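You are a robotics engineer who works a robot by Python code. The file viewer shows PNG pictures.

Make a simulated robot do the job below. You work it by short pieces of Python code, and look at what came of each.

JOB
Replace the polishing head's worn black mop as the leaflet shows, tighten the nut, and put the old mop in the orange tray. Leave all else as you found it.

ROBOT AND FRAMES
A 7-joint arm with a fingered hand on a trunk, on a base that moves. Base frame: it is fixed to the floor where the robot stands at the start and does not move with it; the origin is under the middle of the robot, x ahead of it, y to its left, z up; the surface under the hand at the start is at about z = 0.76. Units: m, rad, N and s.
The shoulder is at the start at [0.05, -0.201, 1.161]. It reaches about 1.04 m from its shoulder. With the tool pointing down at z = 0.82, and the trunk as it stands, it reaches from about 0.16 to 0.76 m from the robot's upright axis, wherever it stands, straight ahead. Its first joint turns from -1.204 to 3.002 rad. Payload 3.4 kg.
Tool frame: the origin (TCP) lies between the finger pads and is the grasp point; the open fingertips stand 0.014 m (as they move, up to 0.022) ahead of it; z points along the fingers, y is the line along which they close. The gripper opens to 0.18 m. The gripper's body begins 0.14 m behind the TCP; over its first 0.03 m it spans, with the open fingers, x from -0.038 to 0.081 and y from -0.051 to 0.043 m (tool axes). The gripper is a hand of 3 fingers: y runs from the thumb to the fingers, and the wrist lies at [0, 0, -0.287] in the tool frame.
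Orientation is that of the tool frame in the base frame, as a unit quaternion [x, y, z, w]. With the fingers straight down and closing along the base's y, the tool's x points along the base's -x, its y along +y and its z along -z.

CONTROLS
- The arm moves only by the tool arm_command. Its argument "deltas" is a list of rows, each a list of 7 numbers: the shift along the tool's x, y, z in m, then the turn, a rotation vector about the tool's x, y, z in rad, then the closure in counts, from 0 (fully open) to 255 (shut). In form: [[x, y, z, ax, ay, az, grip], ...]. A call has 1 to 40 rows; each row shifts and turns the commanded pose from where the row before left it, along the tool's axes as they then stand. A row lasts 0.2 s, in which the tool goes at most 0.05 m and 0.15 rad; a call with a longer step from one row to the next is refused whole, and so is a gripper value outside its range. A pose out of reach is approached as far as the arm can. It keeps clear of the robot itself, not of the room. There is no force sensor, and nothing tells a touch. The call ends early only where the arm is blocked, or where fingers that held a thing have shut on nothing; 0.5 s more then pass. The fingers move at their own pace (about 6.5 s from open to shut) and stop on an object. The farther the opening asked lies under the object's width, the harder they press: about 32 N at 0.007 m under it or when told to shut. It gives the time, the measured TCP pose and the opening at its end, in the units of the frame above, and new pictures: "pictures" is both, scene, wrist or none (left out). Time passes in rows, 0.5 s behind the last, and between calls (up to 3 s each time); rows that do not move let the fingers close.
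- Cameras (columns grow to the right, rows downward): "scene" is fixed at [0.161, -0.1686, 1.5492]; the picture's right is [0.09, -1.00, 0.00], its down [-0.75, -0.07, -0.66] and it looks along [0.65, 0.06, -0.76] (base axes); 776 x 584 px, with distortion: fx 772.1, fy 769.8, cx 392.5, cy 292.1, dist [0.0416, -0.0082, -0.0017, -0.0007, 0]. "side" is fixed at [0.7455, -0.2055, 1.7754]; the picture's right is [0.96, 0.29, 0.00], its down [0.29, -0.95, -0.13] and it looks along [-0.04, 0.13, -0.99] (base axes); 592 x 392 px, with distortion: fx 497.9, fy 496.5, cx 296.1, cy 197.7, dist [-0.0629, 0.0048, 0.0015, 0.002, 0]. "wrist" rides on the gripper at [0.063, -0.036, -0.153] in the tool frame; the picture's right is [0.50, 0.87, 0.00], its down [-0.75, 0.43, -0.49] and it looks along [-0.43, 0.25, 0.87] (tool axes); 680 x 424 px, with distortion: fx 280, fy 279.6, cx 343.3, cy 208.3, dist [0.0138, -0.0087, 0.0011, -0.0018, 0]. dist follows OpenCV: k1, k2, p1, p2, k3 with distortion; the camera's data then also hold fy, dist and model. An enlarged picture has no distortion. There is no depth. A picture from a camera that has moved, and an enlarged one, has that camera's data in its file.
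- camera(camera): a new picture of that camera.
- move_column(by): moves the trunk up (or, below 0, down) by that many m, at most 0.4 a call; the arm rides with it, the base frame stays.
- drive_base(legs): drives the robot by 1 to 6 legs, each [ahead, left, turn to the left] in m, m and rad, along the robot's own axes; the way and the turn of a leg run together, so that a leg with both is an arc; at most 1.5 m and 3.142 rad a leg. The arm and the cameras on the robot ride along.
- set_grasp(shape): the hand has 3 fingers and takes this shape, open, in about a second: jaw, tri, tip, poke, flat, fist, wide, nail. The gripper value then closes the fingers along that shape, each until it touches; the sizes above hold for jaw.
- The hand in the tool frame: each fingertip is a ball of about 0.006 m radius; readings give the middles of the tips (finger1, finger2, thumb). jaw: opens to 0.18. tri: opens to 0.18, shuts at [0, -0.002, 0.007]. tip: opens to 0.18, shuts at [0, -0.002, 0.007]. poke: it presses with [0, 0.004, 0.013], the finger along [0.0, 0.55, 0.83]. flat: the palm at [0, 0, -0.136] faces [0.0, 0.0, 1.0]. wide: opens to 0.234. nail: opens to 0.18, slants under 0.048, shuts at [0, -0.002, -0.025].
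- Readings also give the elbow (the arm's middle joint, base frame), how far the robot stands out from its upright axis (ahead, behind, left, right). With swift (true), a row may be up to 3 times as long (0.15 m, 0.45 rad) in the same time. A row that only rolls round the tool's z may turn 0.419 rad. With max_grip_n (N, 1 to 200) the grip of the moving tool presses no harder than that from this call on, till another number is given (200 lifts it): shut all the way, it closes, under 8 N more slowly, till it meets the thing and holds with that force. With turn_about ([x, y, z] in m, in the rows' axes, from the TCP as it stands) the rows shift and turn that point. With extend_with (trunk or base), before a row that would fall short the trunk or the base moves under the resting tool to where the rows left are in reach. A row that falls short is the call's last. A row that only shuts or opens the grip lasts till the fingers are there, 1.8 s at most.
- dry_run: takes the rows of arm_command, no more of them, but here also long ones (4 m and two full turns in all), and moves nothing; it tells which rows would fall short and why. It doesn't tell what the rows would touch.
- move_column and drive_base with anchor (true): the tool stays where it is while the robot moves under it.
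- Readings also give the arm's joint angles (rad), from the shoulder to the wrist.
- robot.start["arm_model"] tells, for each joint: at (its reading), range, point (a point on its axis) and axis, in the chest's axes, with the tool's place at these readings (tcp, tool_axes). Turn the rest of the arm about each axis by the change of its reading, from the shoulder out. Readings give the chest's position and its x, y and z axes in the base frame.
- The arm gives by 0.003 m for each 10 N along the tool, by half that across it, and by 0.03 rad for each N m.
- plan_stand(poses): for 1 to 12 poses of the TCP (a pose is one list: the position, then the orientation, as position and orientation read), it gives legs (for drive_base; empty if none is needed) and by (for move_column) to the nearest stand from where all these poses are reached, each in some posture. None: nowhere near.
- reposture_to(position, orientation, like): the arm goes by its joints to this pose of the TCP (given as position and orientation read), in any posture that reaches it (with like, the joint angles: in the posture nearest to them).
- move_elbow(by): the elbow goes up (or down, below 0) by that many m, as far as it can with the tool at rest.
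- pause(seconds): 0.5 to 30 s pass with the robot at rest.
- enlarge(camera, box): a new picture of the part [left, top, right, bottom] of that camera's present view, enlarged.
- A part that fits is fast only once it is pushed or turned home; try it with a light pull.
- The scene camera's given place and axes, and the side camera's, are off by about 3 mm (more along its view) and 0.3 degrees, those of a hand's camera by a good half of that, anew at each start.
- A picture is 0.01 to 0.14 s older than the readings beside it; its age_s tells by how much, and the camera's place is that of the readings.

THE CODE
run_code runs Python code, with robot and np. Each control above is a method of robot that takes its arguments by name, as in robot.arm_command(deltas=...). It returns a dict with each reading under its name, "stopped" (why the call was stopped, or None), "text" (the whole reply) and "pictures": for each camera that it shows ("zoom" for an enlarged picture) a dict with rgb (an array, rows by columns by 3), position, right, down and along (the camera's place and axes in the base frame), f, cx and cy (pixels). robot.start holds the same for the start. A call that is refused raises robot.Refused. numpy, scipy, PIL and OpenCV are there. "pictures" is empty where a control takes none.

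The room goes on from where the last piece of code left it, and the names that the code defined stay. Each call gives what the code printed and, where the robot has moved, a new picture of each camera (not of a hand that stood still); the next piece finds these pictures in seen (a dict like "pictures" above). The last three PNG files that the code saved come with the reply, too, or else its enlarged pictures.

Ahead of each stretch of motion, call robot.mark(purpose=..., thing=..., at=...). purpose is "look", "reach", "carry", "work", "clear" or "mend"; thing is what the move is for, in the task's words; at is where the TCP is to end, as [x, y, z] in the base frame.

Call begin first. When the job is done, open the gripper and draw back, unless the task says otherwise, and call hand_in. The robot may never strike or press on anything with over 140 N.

Request:
begin()

```text
The code runs in /workdir/runs/start0.
clock: 0.0
position: [0.4331, -0.0958, 1.0969]
orientation: [-0.001, 1.0, 0.0, 0.0]
opening: 0.18
shape: jaw
fingertips: [[0.0829, 0.0485, 0.0065], [-0.0829, 0.048, 0.007], [-0.0007, -0.0955, 0.0067]]
joint angles: [1.916, 0.661, -1.276, 1.827, -1.257, 1.943, 2.824]
elbow: [0.3627, -0.4138, 1.2488]
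trunk travel left (down, up): [-0.269, 0.273]
robot x, y, heading: [-0.0008, -0.0042, -0.003]
stands out: [0.546, 0.281, 0.254, 0.495]
chest position: [0.0347, -0.0052, 1.1632]
chest axes: [[0.9944, 0.0004, -0.1052], [0.0, 1.0, 0.0037], [0.1052, -0.0037, 0.9944]]
at 0 s; pictures: scene, wrist, side
```

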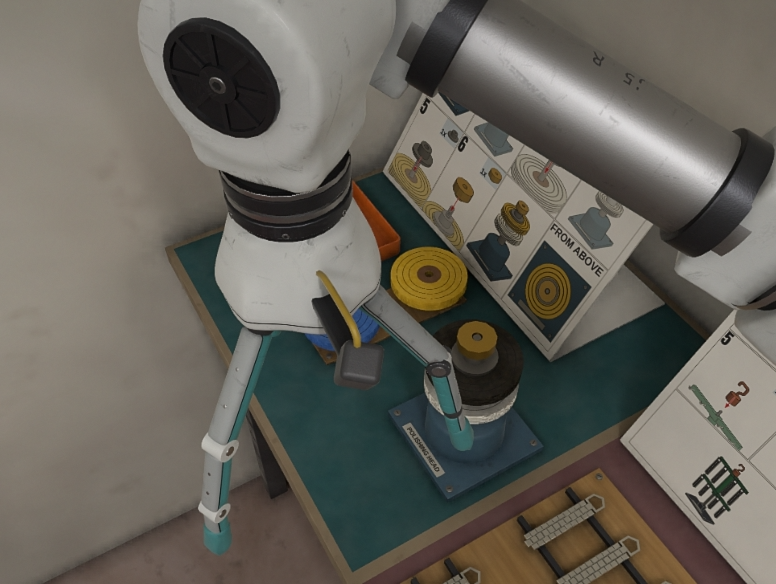

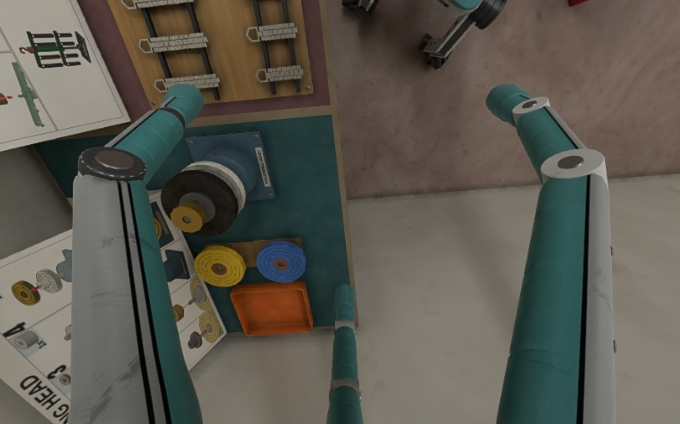

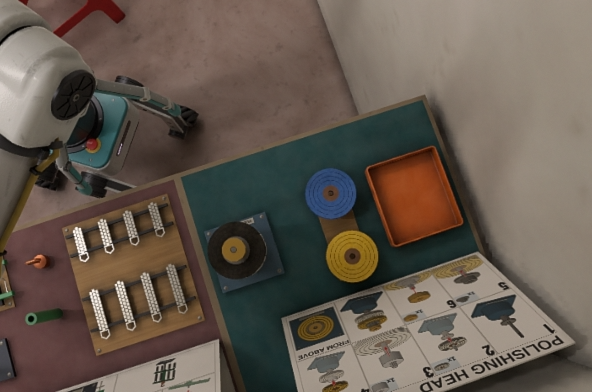

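```python
from PIL import Image
import json
print(robot.start.keys())
print(robot.start['arm_model'])
def save(p,name,rot=0,scale=1):
    im=Image.fromarray(p['rgb'])
    if rot: im=im.rotate(rot,expand=True,resample=Image.BICUBIC)
    if scale!=1: im=im.resize((int(im.width*scale),int(im.height*scale)),Image.LANCZOS)
    im.save(name)
r=robot.enlarge(camera='side',box=[275,240,592,392]); z1=r['pictures']['zoom']; save(z1,'a.png',180)
print(r['text']); print({k:(v if k!='rgb' else v.shape) for k,v in z1.items()})
r=robot.enlarge(camera='scene',box=[380,80,660,370]); z2=r['pictures']['zoom']; save(z2,'b.png')
r=robot.enlarge(camera='scene',box=[380,300,560,500]); z3=r['pictures']['zoom']; save(z3,'c.png')
```

```text
dict_keys(['stopped', 'text', 'clock', 'position', 'orientation', 'opening', 'shape', 'fingertips', 'joint angles', 'elbow', 'trunk travel left (down, up)', 'robot x, y, heading', 'stands out', 'chest position', 'chest axes', 'pictures', 'arm_model'])
{'at': [1.91567, 0.66235, -1.27531, 1.82684, -1.25716, 1.94342, 2.82394], 'range': [[-1.15192, 2.96706], [-0.40143, 2.56563], [-2.56563, 2.56563], [0.03491, 2.51327], [-2.86234, 2.86234], [-2.00713, 2.00713], [-3.00197, 3.00197]], 'point': [[0.0158, -0.1217, 0.0007], [0.0158, -0.1966, 0.001], [0.1014, -0.2675, 0.0324], [0.3155, -0.4087, 0.1206], [0.3708, -0.3208, 0.1769], [0.3689, -0.0858, 0.2636], [0.3748, -0.0862, 0.2089]], 'axis': [[-0.0004, -1.0, 0.0037], [0.3413, -0.0036, -0.94], [0.741, -0.6142, 0.2714], [-0.4949, -0.2263, 0.839], [0.2514, 0.8869, 0.3876], [-0.9439, 0.3132, -0.1045], [0.1079, -0.0066, -0.9941]], 'slides': [False, False, False, False, False, False, False], 'tcp': [0.3999, -0.0877, -0.0219], 'tool_axes': [[-0.9942, 0.0008, -0.1079], [0.0015, 1.0, -0.0065], [0.1079, -0.0066, -0.9941]]}
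1.82 times; it has an f, cx and cy of its own
{'position': array([ 0.7455, -0.2055,  1.7754]), 'right': array([0.9559, 0.2937, 0.    ]), 'down': array([ 0.2912, -0.9475, -0.1321]), 'along': array([-0.0388,  0.1263, -0.9912]), 'f': 905.4, 'cx': 38.8, 'cy': 16.7, 'age_s': 0.115, 'rgb': (393, 592, 3)}
at 0 s; pictures: a.png, b.png, c.png
```

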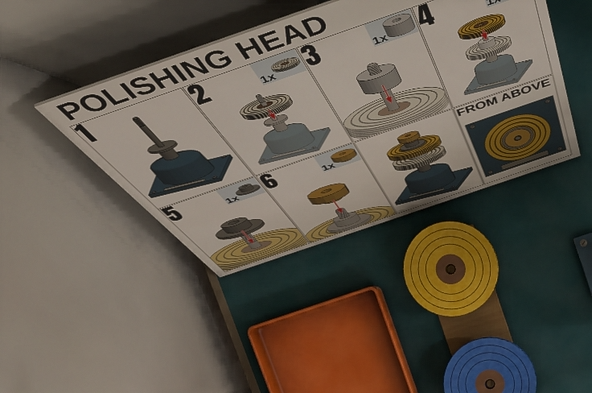

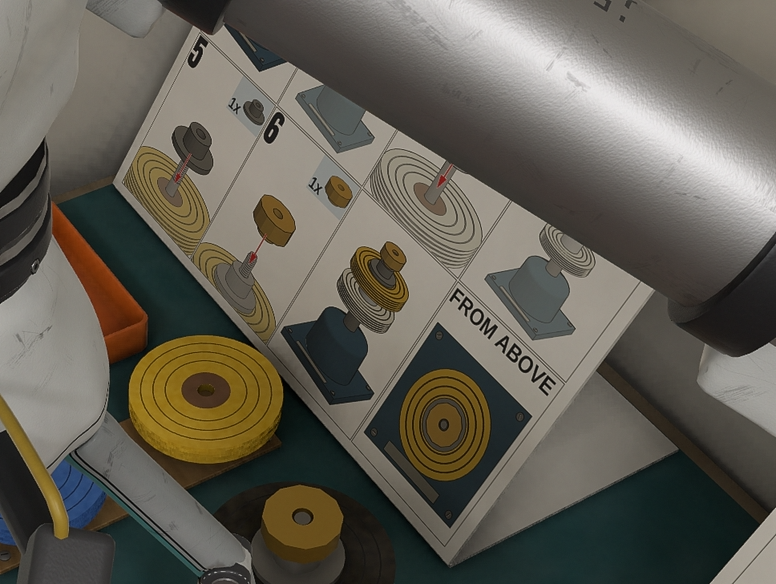

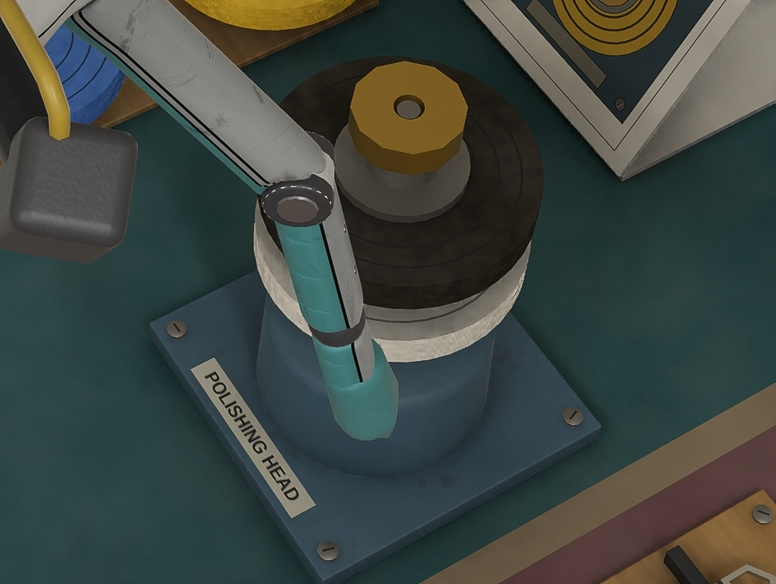

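```python
r=robot.enlarge(camera='side',box=[380,300,500,392]); save(r['pictures']['zoom'],'a.png',180,1.6)
r=robot.enlarge(camera='side',box=[280,290,420,392]); save(r['pictures']['zoom'],'b.png',180,1.6)
r=robot.enlarge(camera='side',box=[370,245,500,330]); save(r['pictures']['zoom'],'c.png',180,1.6)
```

```text
at 0 s; pictures: a.png, b.png, c.png
```

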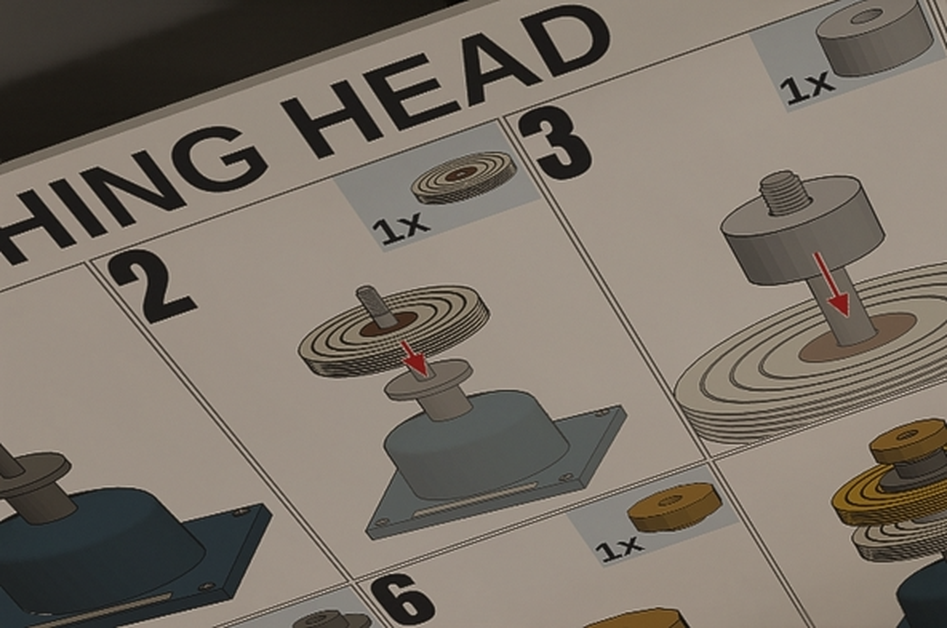

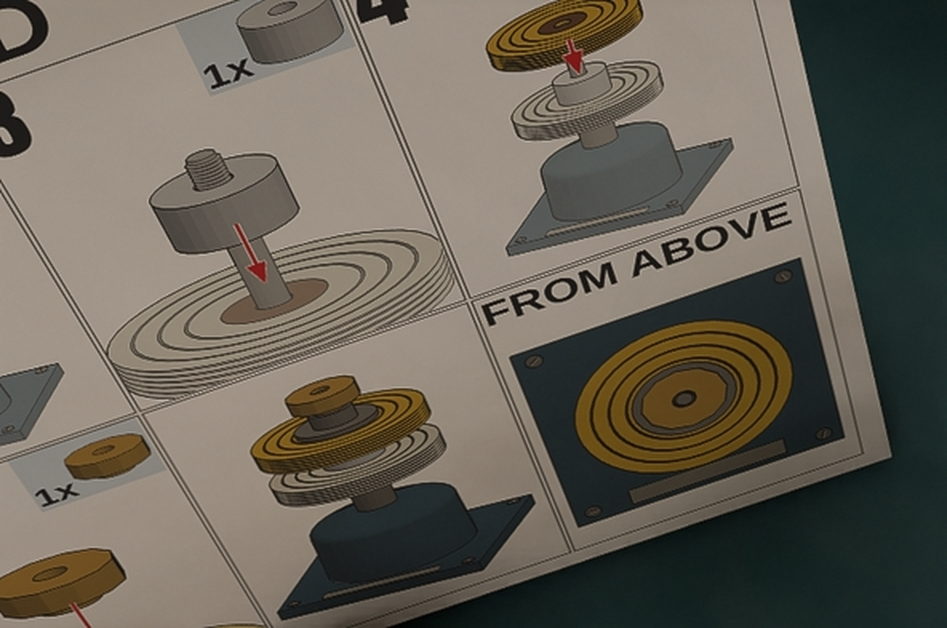

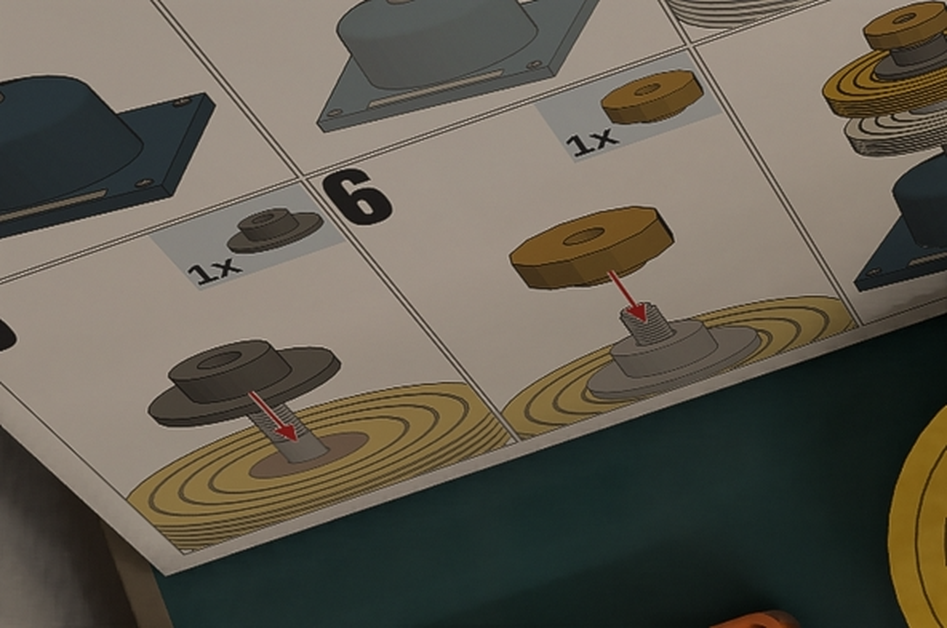

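```python
r=robot.enlarge(camera='scene',box=[380,110,510,240]); save(r['pictures']['zoom'],'a.png')
r=robot.enlarge(camera='scene',box=[450,185,580,290]); save(r['pictures']['zoom'],'b.png')
r=robot.enlarge(camera='wrist',box=[130,120,320,270]); save(r['pictures']['zoom'],'c.png',0,1.5)
```

```text
at 0 s; pictures: a.png, b.png, c.png
```

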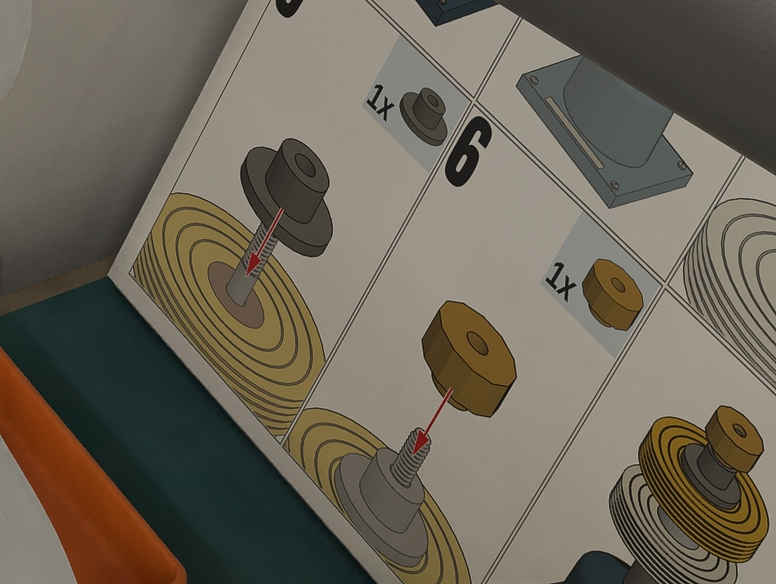

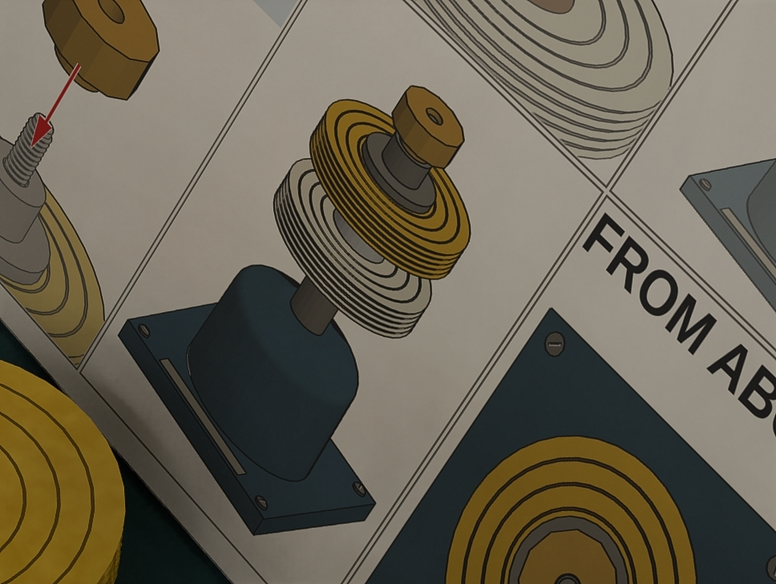

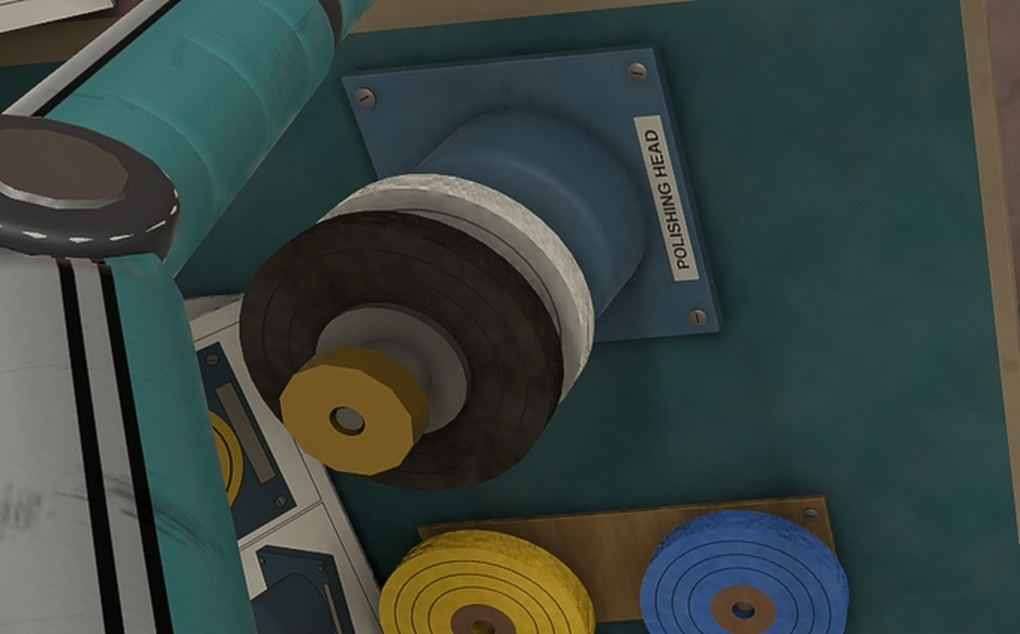

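```python
import cv2
from scipy.spatial.transform import Rotation as Rot
def Z(cam,box,name=None,scale=1):
    p=robot.enlarge(camera=cam,box=box)['pictures']['zoom']
    if name: save(p,name,0,scale)
    return p
def ray(p,u,v):
    if 'dist' in p and p.get('dist') is not None:
        K=np.array([[p['f'],0,p['cx']],[0,p.get('fy',p['f']),p['cy']],[0,0,1.]])
        x,y=cv2.undistortPoints(np.array([[[u,v]]],float),K,np.array(p['dist'],float)).ravel()
    else:
        x=(u-p['cx'])/p['f']; y=(v-p['cy'])/p['f']
    d=np.array(p['along'])+x*np.array(p['right'])+y*np.array(p['down'])
    return np.array(p['position']),d/np.linalg.norm(d)
def proj(p,X):
    X=np.atleast_2d(X)-np.array(p['position'])
    c=np.c_[X@np.array(p['right']),X@np.array(p['down']),X@np.array(p['along'])]
    if 'dist' in p and p.get('dist') is not None:
        K=np.array([[p['f'],0,p['cx']],[0,p.get('fy',p['f']),p['cy']],[0,0,1.]])
        return cv2.projectPoints(c,np.zeros(3),np.zeros(3),K,np.array(p['dist'],float))[0].reshape(-1,2)
    return np.c_[c[:,0]/c[:,2]*p['f']+p['cx'],c[:,1]/c[:,2]*p['f']+p['cy']]
def onz(p,u,v,z):
    o,d=ray(p,u,v); return o+d*(z-o[2])/d[2]
def tri(*obs):
    A=np.zeros((3,3));b=np.zeros(3);L=[]
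    for p,u,v in obs:
        o,d=ray(p,u,v);M=np.eye(3)-np.outer(d,d);A+=M;b+=M@o;L.append((M,o))
    X=np.linalg.solve(A,b)
    return X,[float(np.linalg.norm(M@(X-o))) for M,o in L]
sH=Z('side',[190,205,300,295],'a.png',1.5)
sM=Z('side',[295,160,395,290],'b.png',1.5)
cH=Z('scene',[412,305,542,403],'c.png')
for p in (sH,sM,cH): print({k:(v if k!='rgb' else v.shape) for k,v in p.items()})
print({k:(v if k!='rgb' else v.shape) for k,v in robot.start['pictures']['wrist'].items()})
```

```text
{'position': array([ 0.7455, -0.2055,  1.7754]), 'right': array([0.9559, 0.2937, 0.    ]), 'down': array([ 0.2912, -0.9475, -0.1321]), 'along': array([-0.0388,  0.1263, -0.9912]), 'f': 2153.2, 'cx': 518.3, 'cy': -31.5, 'age_s': 0.115, 'rgb': (393, 592, 3)}
{'position': array([ 0.7455, -0.2055,  1.7754]), 'right': array([0.9559, 0.2937, 0.    ]), 'down': array([ 0.2912, -0.9475, -0.1321]), 'along': array([-0.0388,  0.1263, -0.9912]), 'f': 1495.0, 'cx': 148.7, 'cy': 113.8, 'age_s': 0.115, 'rgb': (393, 592, 3)}
{'position': array([ 0.161 , -0.1686,  1.5492]), 'right': array([ 0.0875, -0.9962,  0.    ]), 'down': array([-0.7524, -0.0661, -0.6554]), 'along': array([ 0.6529,  0.0574, -0.7553]), 'f': 4585.0, 'cx': -113.5, 'cy': -76.9, 'age_s': 0.117, 'rgb': (584, 776, 3)}
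{'position': array([ 0.3706, -0.1312,  1.2491]), 'right': array([-0.4992,  0.8665,  0.0015]), 'down': array([0.7547, 0.4339, 0.4922]), 'along': array([ 0.4258,  0.2468, -0.8705]), 'f': 280.0, 'cx': 343.3, 'cy': 208.3, 'fy': 279.6, 'dist': array([ 0.0138, -0.0087,  0.0011, -0.0018,  0.    ]), 'model': 'radial', 'age_s': 0.128, 'rgb': (424, 680, 3)}
at 0 s; pictures: a.png, b.png, c.png
```

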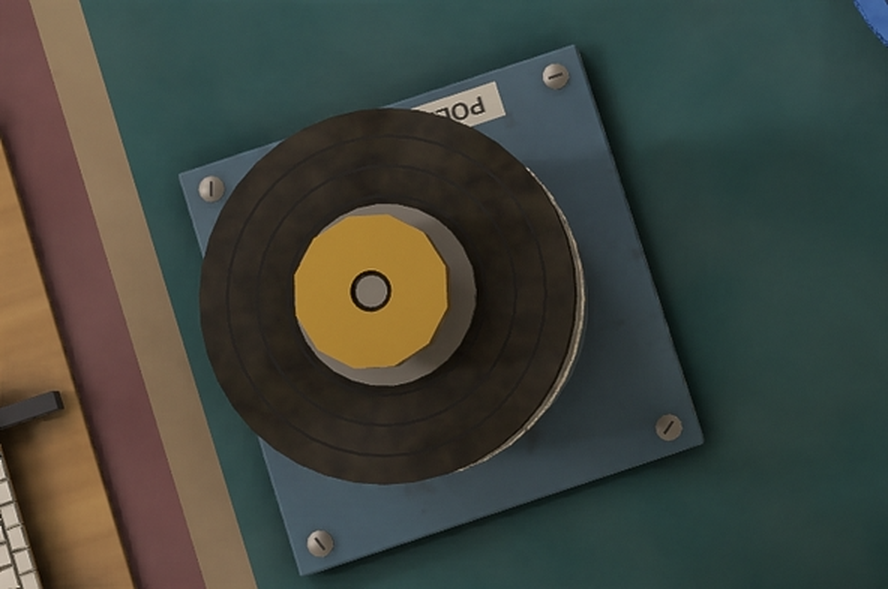

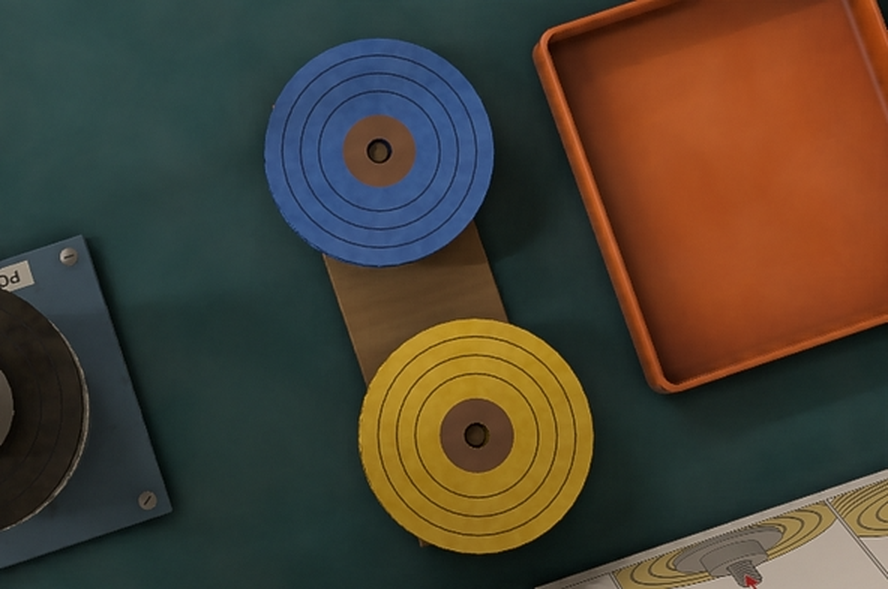

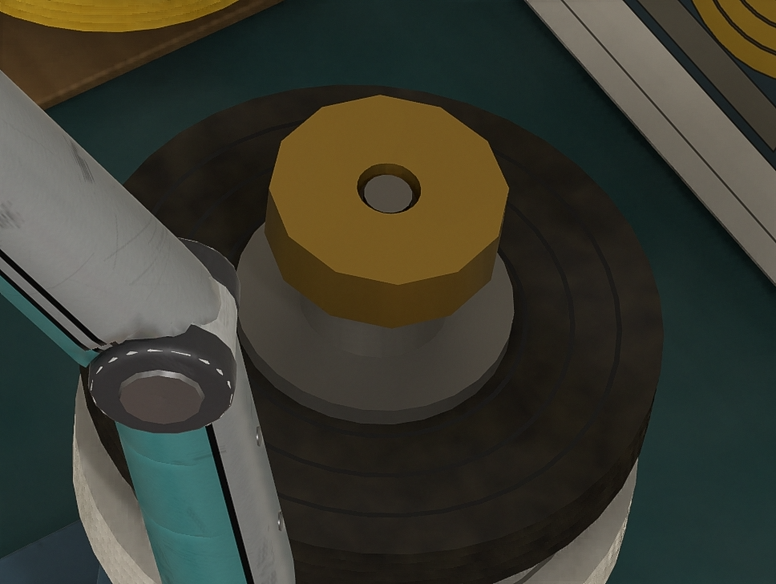

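```python
wH=Z('wrist',[150,150,260,245],'a.png',1.5)
cY=Z('scene',[365,230,495,328],'b.png')
wM=Z('wrist',[185,225,320,310],'c.png',1.5)
X,e=tri((sH,371/1.5,291/1.5),(cH,389,188.5)); print('nut top',X,e)
for a,b in [((555,76),(176,328)),((210,188),(328,550)),((319,543),(573,415))]:
    print('screw',tri((sH,a[0]/1.5,a[1]/1.5),(z3,*b)))
print('yellow',tri((sM,477/1.5,435/1.5),(z2,206,390)))
```

```text
nut top [ 0.6383466  -0.21261936  0.93735187] [0.0011298246878445398, 0.0011298246878445075]
screw (array([ 0.65072369, -0.13282306,  0.76535719]), [0.0017900160392410936, 0.0017900160392411183])
screw (array([ 0.55835636, -0.19808139,  0.76534635]), [0.0016833119857179546, 0.0016833119857179878])
screw (array([ 0.62496307, -0.29207161,  0.76477302]), [0.0015642193496058121, 0.001564219349605813])
yellow (array([ 0.84637802, -0.15780737,  0.79719683]), [0.0011630888274951749, 0.0011630888274951658])
at 0 s; pictures: a.png, b.png, c.png
```

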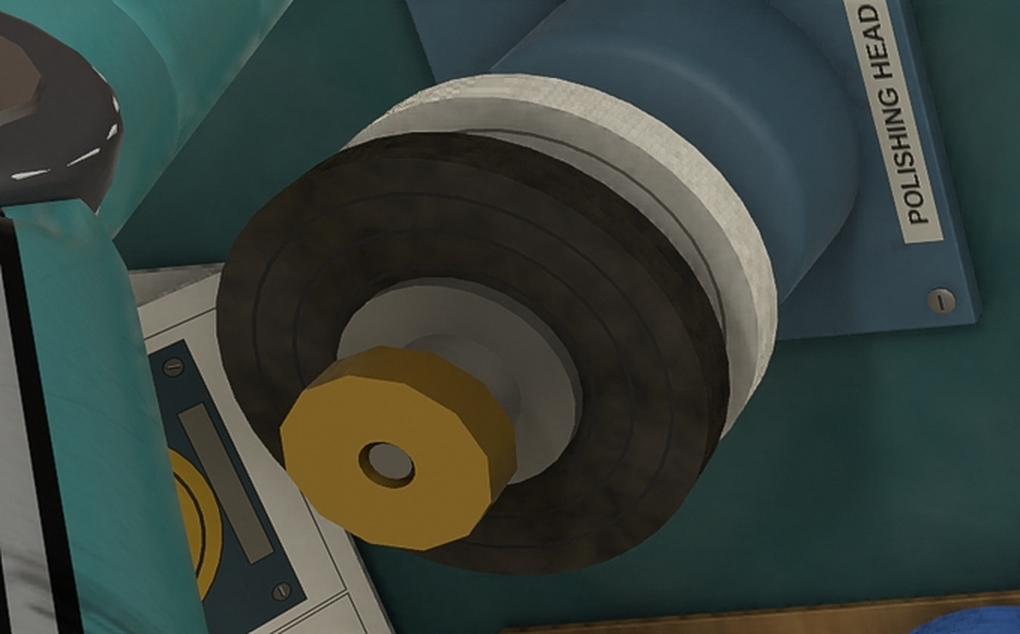

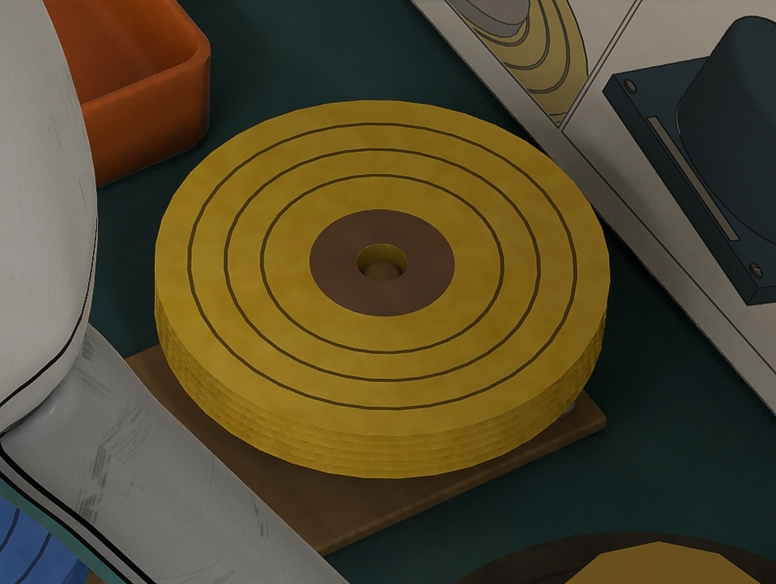

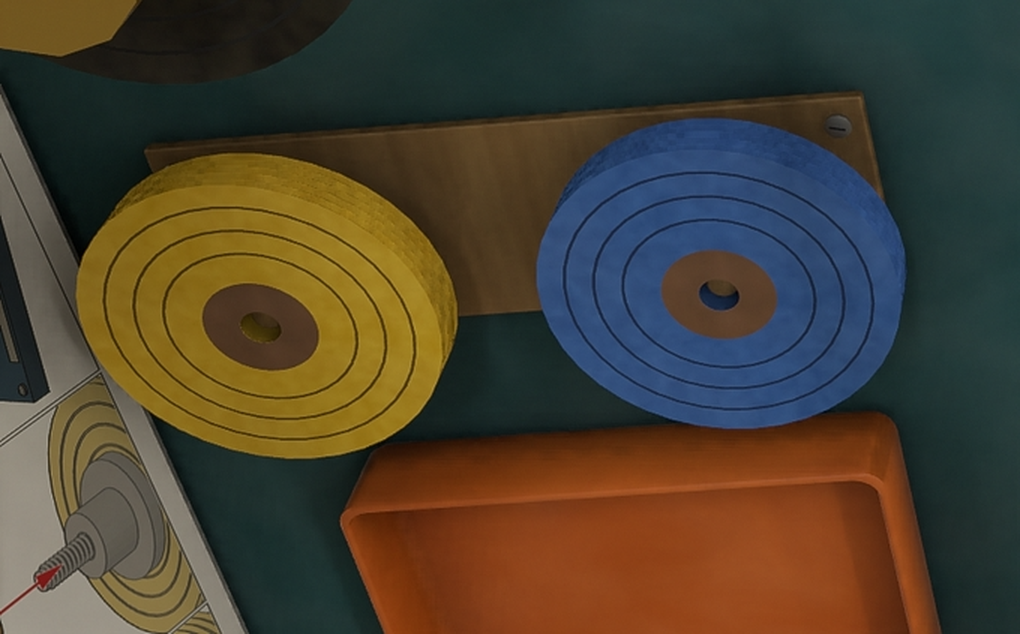

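```python
np.set_printoptions(precision=4,suppress=True,linewidth=160)
wA=Z('wrist',[130,120,320,270])
pts={
'nut':[(sH,371/1.5,291/1.5),(cH,389,188.5),(wH,386.5/1.5,465/1.5)],
'yel':[(sM,477/1.5,435/1.5),(cY,382,262),(wM,260.5/1.5,327/1.5)],
'blue':[(sM,379/1.5,151/1.5),(wM,719/1.5,295/1.5)],
's1':[(sH,555/1.5,76/1.5),(z3,176,328),(wA,698/1.5,317/1.5)],
's2':[(sH,210/1.5,188/1.5),(z3,328,550),(wA,637/1.5,72/1.5)],
's3':[(sH,319/1.5,543/1.5),(z3,573,415),(wA,365/1.5,97/1.5)],
}
import itertools
for k,o in pts.items():
    print(k,tri(*o))
    if len(o)==3:
        for i,j in itertools.combinations(range(3),2): print('   ',i,j,tri(o[i],o[j]))
```

```text
nut (array([ 0.6386, -0.2121,  0.9375]), [0.0017188977501605943, 0.0006006099446541979, 0.0012228960639863598])
    0 1 (array([ 0.6383, -0.2126,  0.9374]), [0.0011298246878445398, 0.0011298246878445075])
    0 2 (array([ 0.6387, -0.2123,  0.9377]), [0.001458574609743899, 0.0014585746097439325])
    1 2 (array([ 0.6402, -0.2115,  0.9356]), [0.0003955940490875441, 0.0003955940490876766])
yel (array([ 0.8463, -0.1572,  0.7982]), [0.001832735710937187, 0.0007540988183950959, 0.001347429350065505])
    0 1 (array([ 0.8464, -0.1578,  0.7974]), [0.0012074723927263148, 0.001207472392726317])
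    0 2 (array([ 0.8463, -0.1575,  0.7987]), [0.001552829970708955, 0.0015528299707089658])
    1 2 (array([ 0.8424, -0.1562,  0.8023]), [0.0005357394944702137, 0.0005357394944703067])
blue (array([ 0.7702, -0.0509,  0.8001]), [0.001798945147600978, 0.0017989451476009791])
s1 (array([ 0.6509, -0.1322,  0.7657]), [0.002455345449504947, 0.001155916346419636, 0.0013710628856427533])
    0 1 (array([ 0.6507, -0.1328,  0.7654]), [0.0017900160392410936, 0.0017900160392411183])
    0 2 (array([ 0.6509, -0.1328,  0.766 ]), [0.001899645928685708, 0.0018996459286857387])
    1 2 (array([ 0.6561, -0.1308,  0.7573]), [0.00018658194984446668, 0.00018658194984450452])
s2 (array([ 0.5587, -0.1974,  0.7655]), [0.0023923517893996694, 0.0010650908976294051, 0.0015257995917086118])
    0 1 (array([ 0.5584, -0.1981,  0.7653]), [0.0016833119857179546, 0.0016833119857179878])
    0 2 (array([ 0.5589, -0.1979,  0.7661]), [0.0019271719212813137, 0.0019271719212813287])
    1 2 (array([ 0.5619, -0.1968,  0.7588]), [0.0002389368840040208, 0.0002389368840039814])
s3 (array([ 0.6254, -0.2915,  0.7644]), [0.0022799551225972654, 0.0008951153272738851, 0.0014632699406681151])
    0 1 (array([ 0.625 , -0.2921,  0.7648]), [0.0015642193496058121, 0.001564219349605813])
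    0 2 (array([ 0.6254, -0.2919,  0.7645]), [0.0018615684408473411, 0.0018615684408474426])
    1 2 (array([ 0.6277, -0.2912,  0.7607]), [0.00023620384061083023, 0.0002362038406106051])
at 0 s; pictures: 017_zoom.png
```

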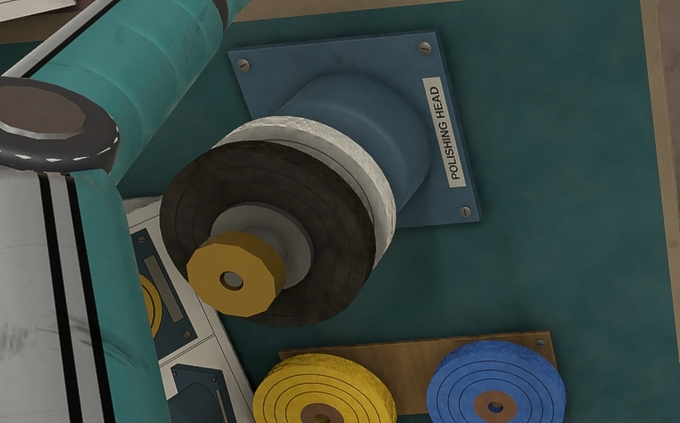

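```python
from scipy.optimize import least_squares
def fitcirc(p,axis,uv,z0=0.9):
    def res(a):
        return [np.linalg.norm(onz(p,u,v,a[0])[:2]-axis[:2])-a[1] for u,v in uv]
    s=least_squares(res,[z0,0.03]); return s.x,np.abs(s.fun).max()
axC=onz(cH,389,188.5,0.9375); axW=onz(wH,386.5/1.5,465/1.5,0.9375); axS=onz(sH,371/1.5,291/1.5,0.9375)
print(axC,axW,axS)
nutv=[(380,95),(440,106),(488,140),(509,189),(498,237),(458,272),(398,284),(336,273),(288,238),(269,190),(281,142),(323,107)]
print('nut top',fitcirc(cH,axC,nutv))
print('nut vertex angles',[round(np.degrees(np.arctan2(*(onz(cH,u,v,0.9375)-axC)[1::-1])),1) for u,v in nutv])
print('nut bottom',fitcirc(cH,axC,[(394,328),(453,315),(493,280),(333,316),(285,281),(265,232)]))
print('flange top',fitcirc(cH,axC,[(378,411),(513,305),(240,270),(300,393),(460,388),(500,257)]))
print('flange bottom',fitcirc(cH,axC,[(378,424),(300,404),(460,400),(505,352)]))
print('hub bottom',fitcirc(cH,axC,[(376,358),(306,315),(445,322),(330,343)]))
print('black top',fitcirc(cH,axC,[(370,85),(663,330),(200,128),(560,150),(125,183),(630,230)]))
s=1.5
print('W flange top',fitcirc(wH,axW,[(u/s,v/s) for u,v in [(338,355),(440,286),(576,400),(550,465),(520,315),(380,296)]]))
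print('W flange bot',fitcirc(wH,axW,[(u/s,v/s) for u,v in [(440,278),(582,400),(520,304),(560,343)]]))
print('W black top',fitcirc(wH,axW,[(u/s,v/s) for u,v in [(217,310),(530,575),(640,548),(245,410),(440,558)]]))
print('W black bot',fitcirc(wH,axW,[(u/s,v/s) for u,v in [(430,131),(728,390),(600,183),(690,275),(345,149)]]))
print('W white top',fitcirc(wH,axW,[(u/s,v/s) for u,v in [(470,97),(758,340),(600,127),(700,208)]]))
print('W white bot',fitcirc(wH,axW,[(u/s,v/s) for u,v in [(490,74),(777,310),(620,102),(720,180)]]))
print('side black dia',np.linalg.norm(onz(sH,200/s,295/s,0.897)-onz(sH,576/s,295/s,0.897)))
aY=onz(cY,382,262,0.798)
print('yellow top',aY,fitcirc(cY,aY,[(380,100),(155,262),(609,270),(380,436)],0.8))
print('yellow bot',fitcirc(cY,aY,[(380,478),(250,446),(520,437),(590,365)],0.8))
print('yellow hole',fitcirc(cY,aY,[(357,262),(407,262),(382,243),(382,281)],0.8))
print('nut hole',fitcirc(cH,axC,[(357,188),(421,189),(389,163),(389,214)]))
print('spindle top',fitcirc(cH,axC,[(364,194),(412,194),(388,175),(388,213)]))
sT=Z('side',[350,130,490,260],'a.png',1.5)
sA=Z('side',[160,80,500,320],'b.png',1.5)
wF=robot.camera(camera='wrist')['pictures']['wrist']; save(wF,'c.png',0,1.6)
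```

```text
[ 0.6383 -0.2115  0.9375] [ 0.6391 -0.2109  0.9375] [ 0.6383 -0.2137  0.9375]
nut top (array([0.9376, 0.0202]), np.float64(0.00027697692282619216))
nut vertex angles [np.float64(5.3), np.float64(-24.3), np.float64(-54.4), np.float64(-85.3), np.float64(-115.3), np.float64(-144.7), np.float64(-174.8), np.float64(155.4), np.float64(125.6), np.float64(95.9), np.float64(65.6), np.float64(34.7)]
nut bottom (array([0.9257, 0.0203]), np.float64(0.0002321503328827912))
flange top (array([0.9067, 0.0239]), np.float64(0.0006508491247128184))
flange bottom (array([0.9028, 0.0238]), np.float64(0.00047992206760913425))
hub bottom (array([0.9067, 0.0128]), np.float64(0.00017836174473618606))
black top (array([0.9029, 0.0501]), np.float64(0.0008515514005811645))
W flange top (array([0.9067, 0.0241]), np.float64(0.00029329079231793856))
W flange bot (array([0.904 , 0.0244]), np.float64(0.00011879520286541337))
W black top (array([0.8992, 0.0525]), np.float64(0.0005885454083096736))
W black bot (array([0.8903, 0.0505]), np.float64(0.00046206674086934907))
W white top (array([0.8726, 0.0515]), np.float64(0.0003752974629166947))
W white bot (array([0.8587, 0.0516]), np.float64(0.00016997223501186154))
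side black dia 0.10173112292671817
yellow top [ 0.8459 -0.1566  0.798 ] (array([0.7978, 0.0502]), np.float64(5.03310224863468e-05))
yellow bot (array([0.7821, 0.0487]), np.float64(0.0011790460725352517))
yellow hole (array([0.798 , 0.0056]), np.float64(7.78673802783944e-05))
nut hole (array([0.9375, 0.0054]), np.float64(2.6936687016984075e-05))
spindle top (array([0.936, 0.004]), np.float64(4.4343903052302715e-05))
at 0 s; pictures: a.png, b.png, c.png
```

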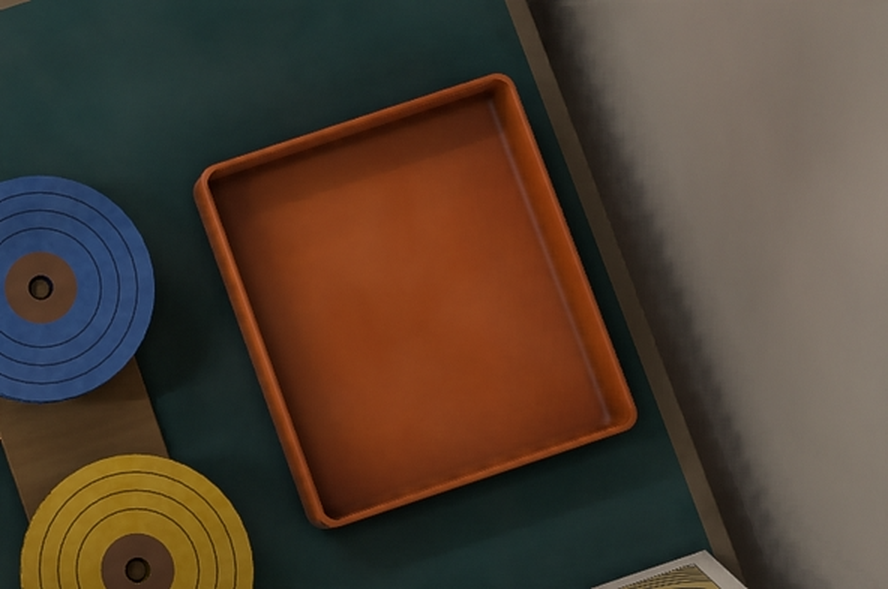

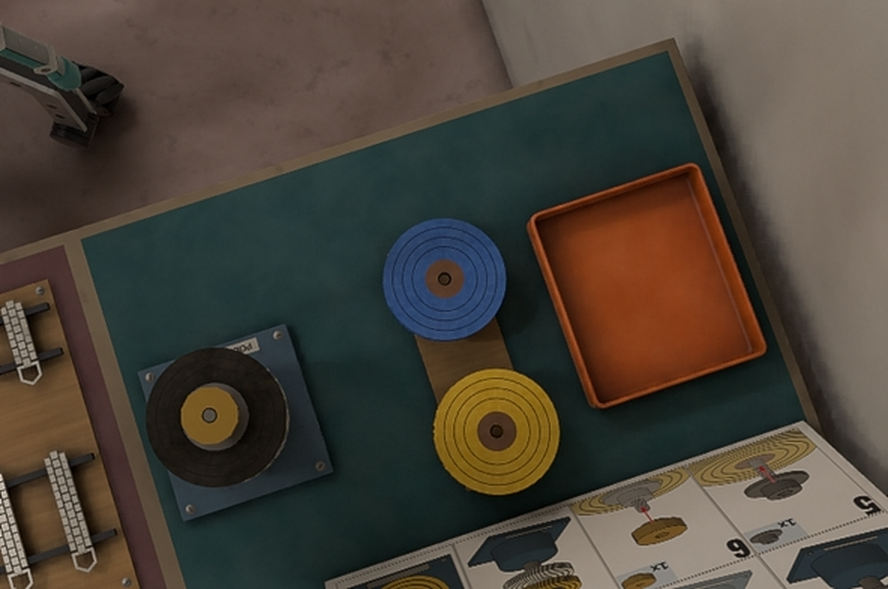

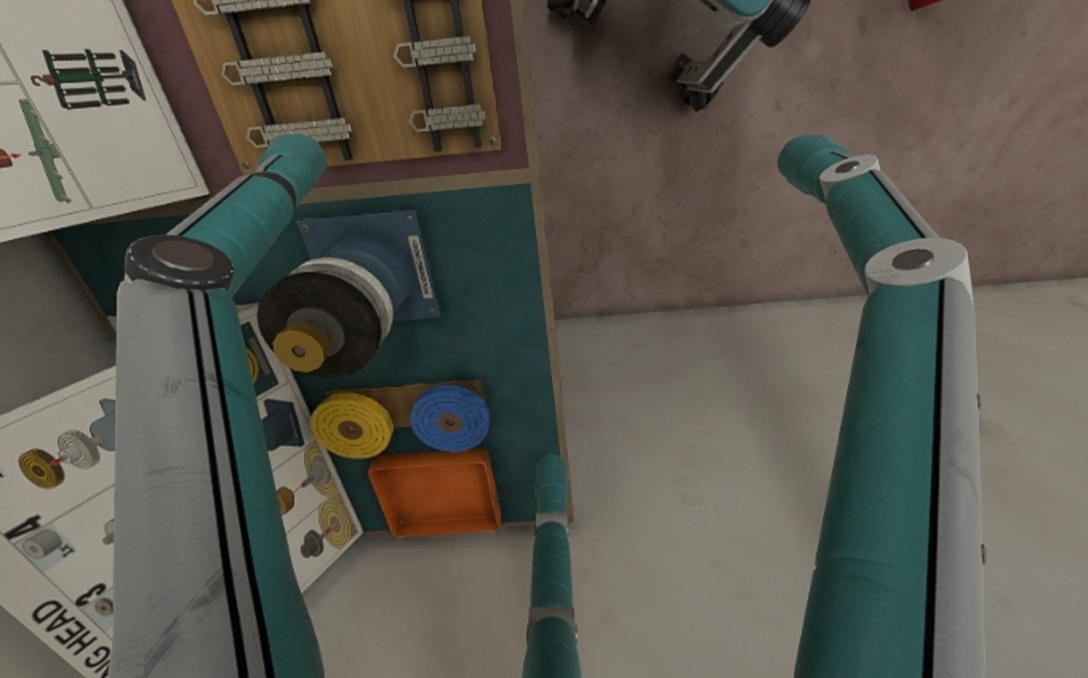

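```python
s=1.5
print('tray near corner top', tri((sT,325/s,524/s),(cY,205,52),(wM,346/s,518/s)))
print('tray corner2 top', tri((sT,207/s,172/s),(wM,882/s,480/s)))
for n,uv in dict(a=(207,172),b=(505,77),c=(633,422),d=(325,524)).items(): print('tray',n,onz(sT,uv[0]/s,uv[1]/s,0.79))
print('table corner',tri((sA,675/s,38/s),(wF,573/1.6,527/1.6)))
sc0=robot.start['pictures']['scene']; sd0=robot.start['pictures']['side']
print('mat corner',tri((sA,81/s,239/s),(sc0,352,571),(wF,531/1.6,184/1.6)))
for uv in [(0,253),(675,38),(820,430)]: print('table',onz(sA,uv[0]/s,uv[1]/s,0.757))
print('leaflet BL',tri((sA,805/s,422/s),(z2,113,182)))
print('leaflet BR',tri((sA,326/s,581/s),(z2,447,566)))
print('leaflet TL',tri((z1,592-35,393-104),(wF,115/1.6,678/1.6)))
print('board corner',tri((cY,606,420),(wM,146/s,149/s)))
q=[0,1,0,0]
def qyaw(a): return (Rot.from_euler('z',a)*Rot.from_quat([0,1,0,0])).as_quat()
P=[[0.639,-0.212,0.94],[0.639,-0.212,1.02],[0.846,-0.157,0.80],[0.93,-0.02,0.78],[0.93,-0.02,0.9],[0.60,-0.07,0.775]]
r=robot.plan_stand(poses=[p+q for p in P]); print(r['text'])
Z('scene',[425,195,470,229],'a.png')
Z('side',[490,300,530,340],'b.png')
Z('side',[0,0,300,220],'c.png',1.5);
```

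```text
tray near corner top (array([ 0.9211, -0.112 ,  0.7855]), [0.0027685797388191484, 0.0010237625739978329, 0.002147298048147898])
tray corner2 top (array([0.8274, 0.0246, 0.7837]), [0.001932602885304695, 0.0019326028853047603])
tray a [0.8271 0.0212 0.79  ]
tray b [0.944  0.1028 0.79  ]
tray c [ 1.0386 -0.0317  0.79  ]
tray d [ 0.9203 -0.1152  0.79  ]
table corner (array([0.9018, 0.2173, 0.7668]), [0.0030202892648096354, 0.0030202892648095235])
mat corner (array([ 0.4628, -0.1013,  0.7553]), [0.003253512015114903, 0.001186893439120277, 0.002151899695364466])
table [ 0.4005 -0.1367  0.757 ]
table [0.9041 0.2182 0.757 ]
table [ 1.1099 -0.0765  0.757 ]
leaflet BL (array([ 1.0964, -0.0724,  0.7566]), [0.0012700347592743085, 0.0012700347592743634])
leaflet BR (array([ 0.7497, -0.3163,  0.7541]), [0.0010603561703222317, 0.0010603561703223462])
leaflet TL (array([ 1.1939, -0.2346,  0.9812]), [0.037515823019390056, 0.03751582301939006])
board corner (array([ 0.8406, -0.2088,  0.7566]), [0.0008368486709720884, 0.000836848670972272])
legs: [[0.3, 0.075, 0.0]]
by: 0.0
at 0 s; pictures: scene, wrist, side, a.png, b.png, c.png
```

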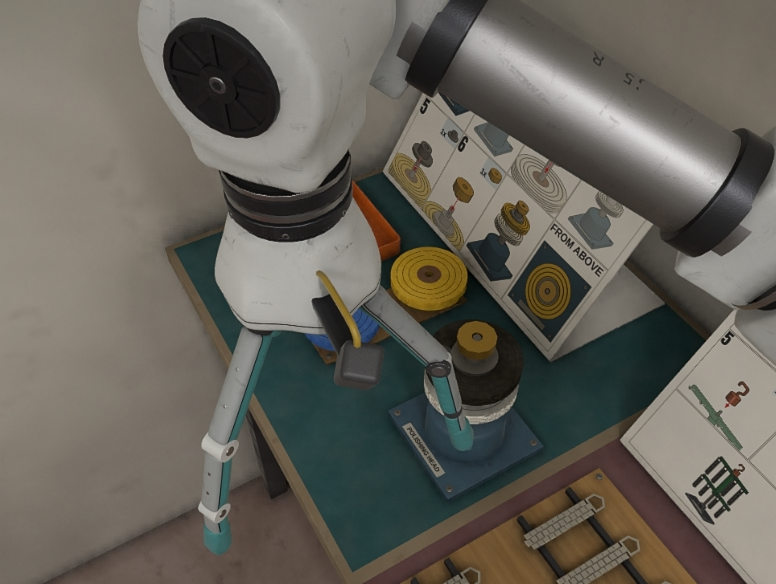

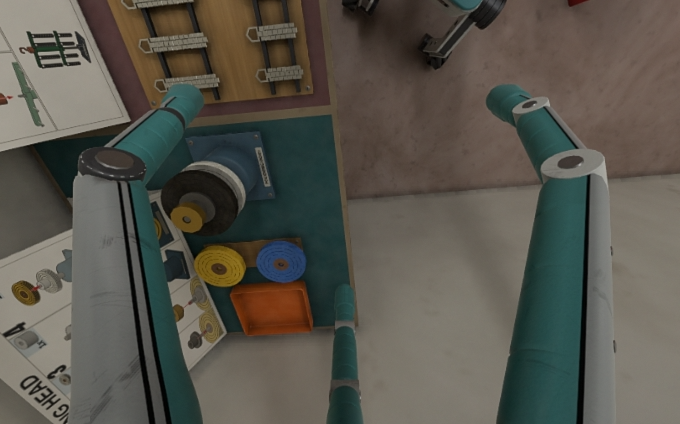

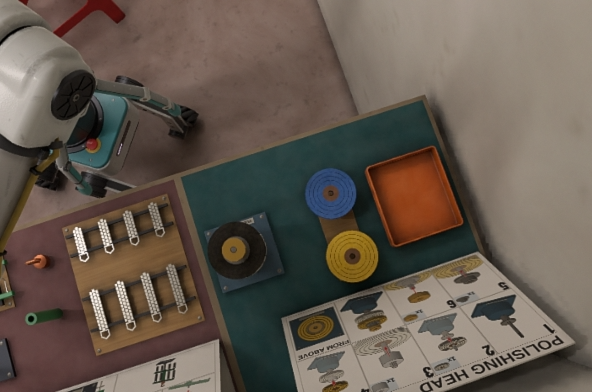

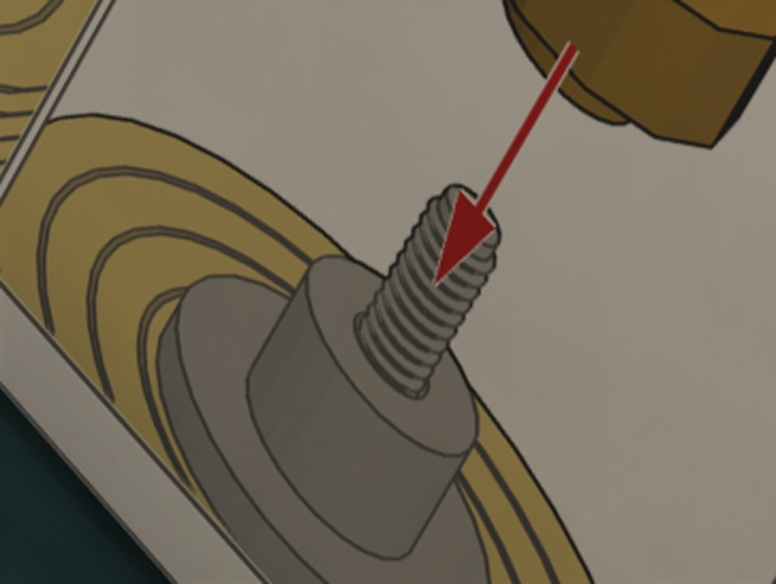

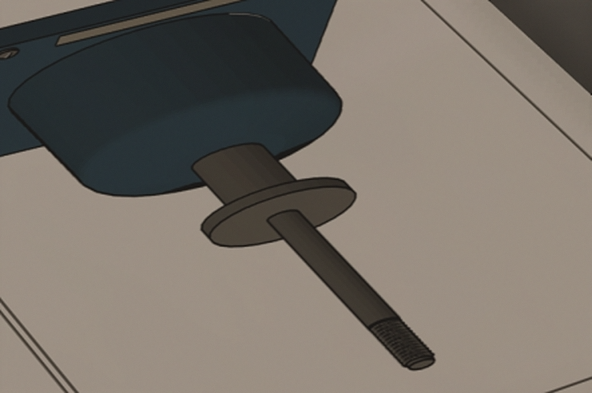

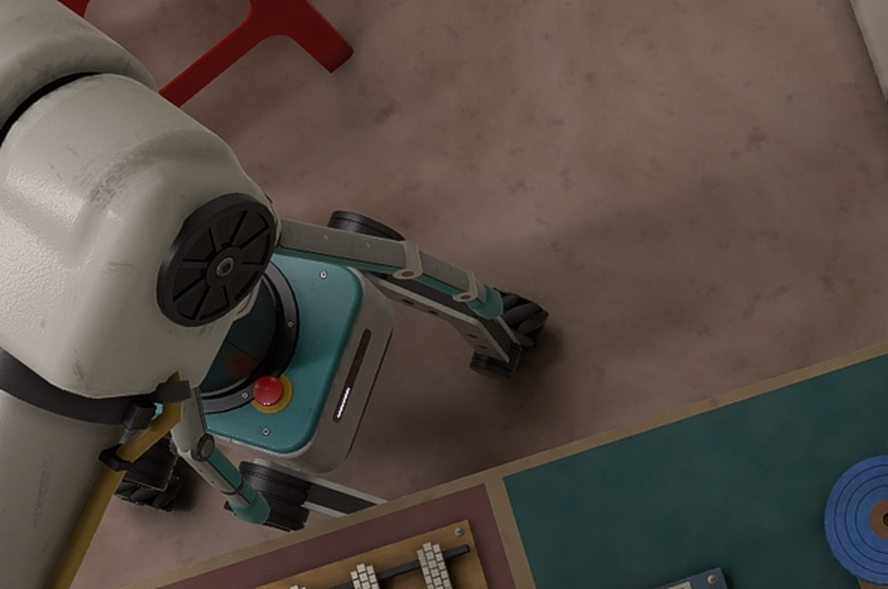

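```python
U=np.array([0.8175,0.576,0]);V=np.array([0.576,-0.8175,0])
def uv(X): return np.round([X@U,X@V,X[2]],3)
for a in [(318,0),(358,113)]: X=onz(sd0,*a,0); print('wall',X,uv(X))
for a in [(560,318),(1088,278)]: X=onz(wF,a[0]/1.6,a[1]/1.6,0); print('wall',X,uv(X))
for a in [(122,15),(115,22),(60,33),(30,2)]: print('red',onz(sd0,*a,0),onz(sd0,*a,0.45))
print('red',tri((sd0,115,22),(wF,912/1.6,8/1.6)))
print('wheel',onz(sd0,196,118,0.05),onz(sd0,180,137,0.05))
Z('side',[0,0,150,70],'a.png')
Z('wrist',[330,0,680,130],'b.png')
Z('scene',[130,380,400,584],'c.png');
```

```text
wall [0.5298 0.7808 0.    ] [ 0.883 -0.333  0.   ]
wall [0.8013 0.3903 0.    ] [0.88  0.142 0.   ]
wall [0.9169 0.2246 0.    ] [0.879 0.345 0.   ]
wall [0.0047 1.5333 0.    ] [ 0.887 -1.251  0.   ]
red [-0.1774  0.5059  0.    ] [0.0566 0.3256 0.45  ]
red [-0.1934  0.4709  0.    ] [0.0446 0.2994 0.45  ]
red [-0.3867  0.3688  0.    ] [-0.0997  0.2232  0.45  ]
red [-0.5545  0.4582 -0.    ] [-0.225  0.29   0.45 ]
red (array([-0.0382,  0.3591,  0.2971]), [0.001954268851011268, 0.0019542688510111915])
wheel [0.2488 0.1857 0.05  ] [0.2164 0.1024 0.05  ]
at 0 s; pictures: a.png, b.png, c.png
```

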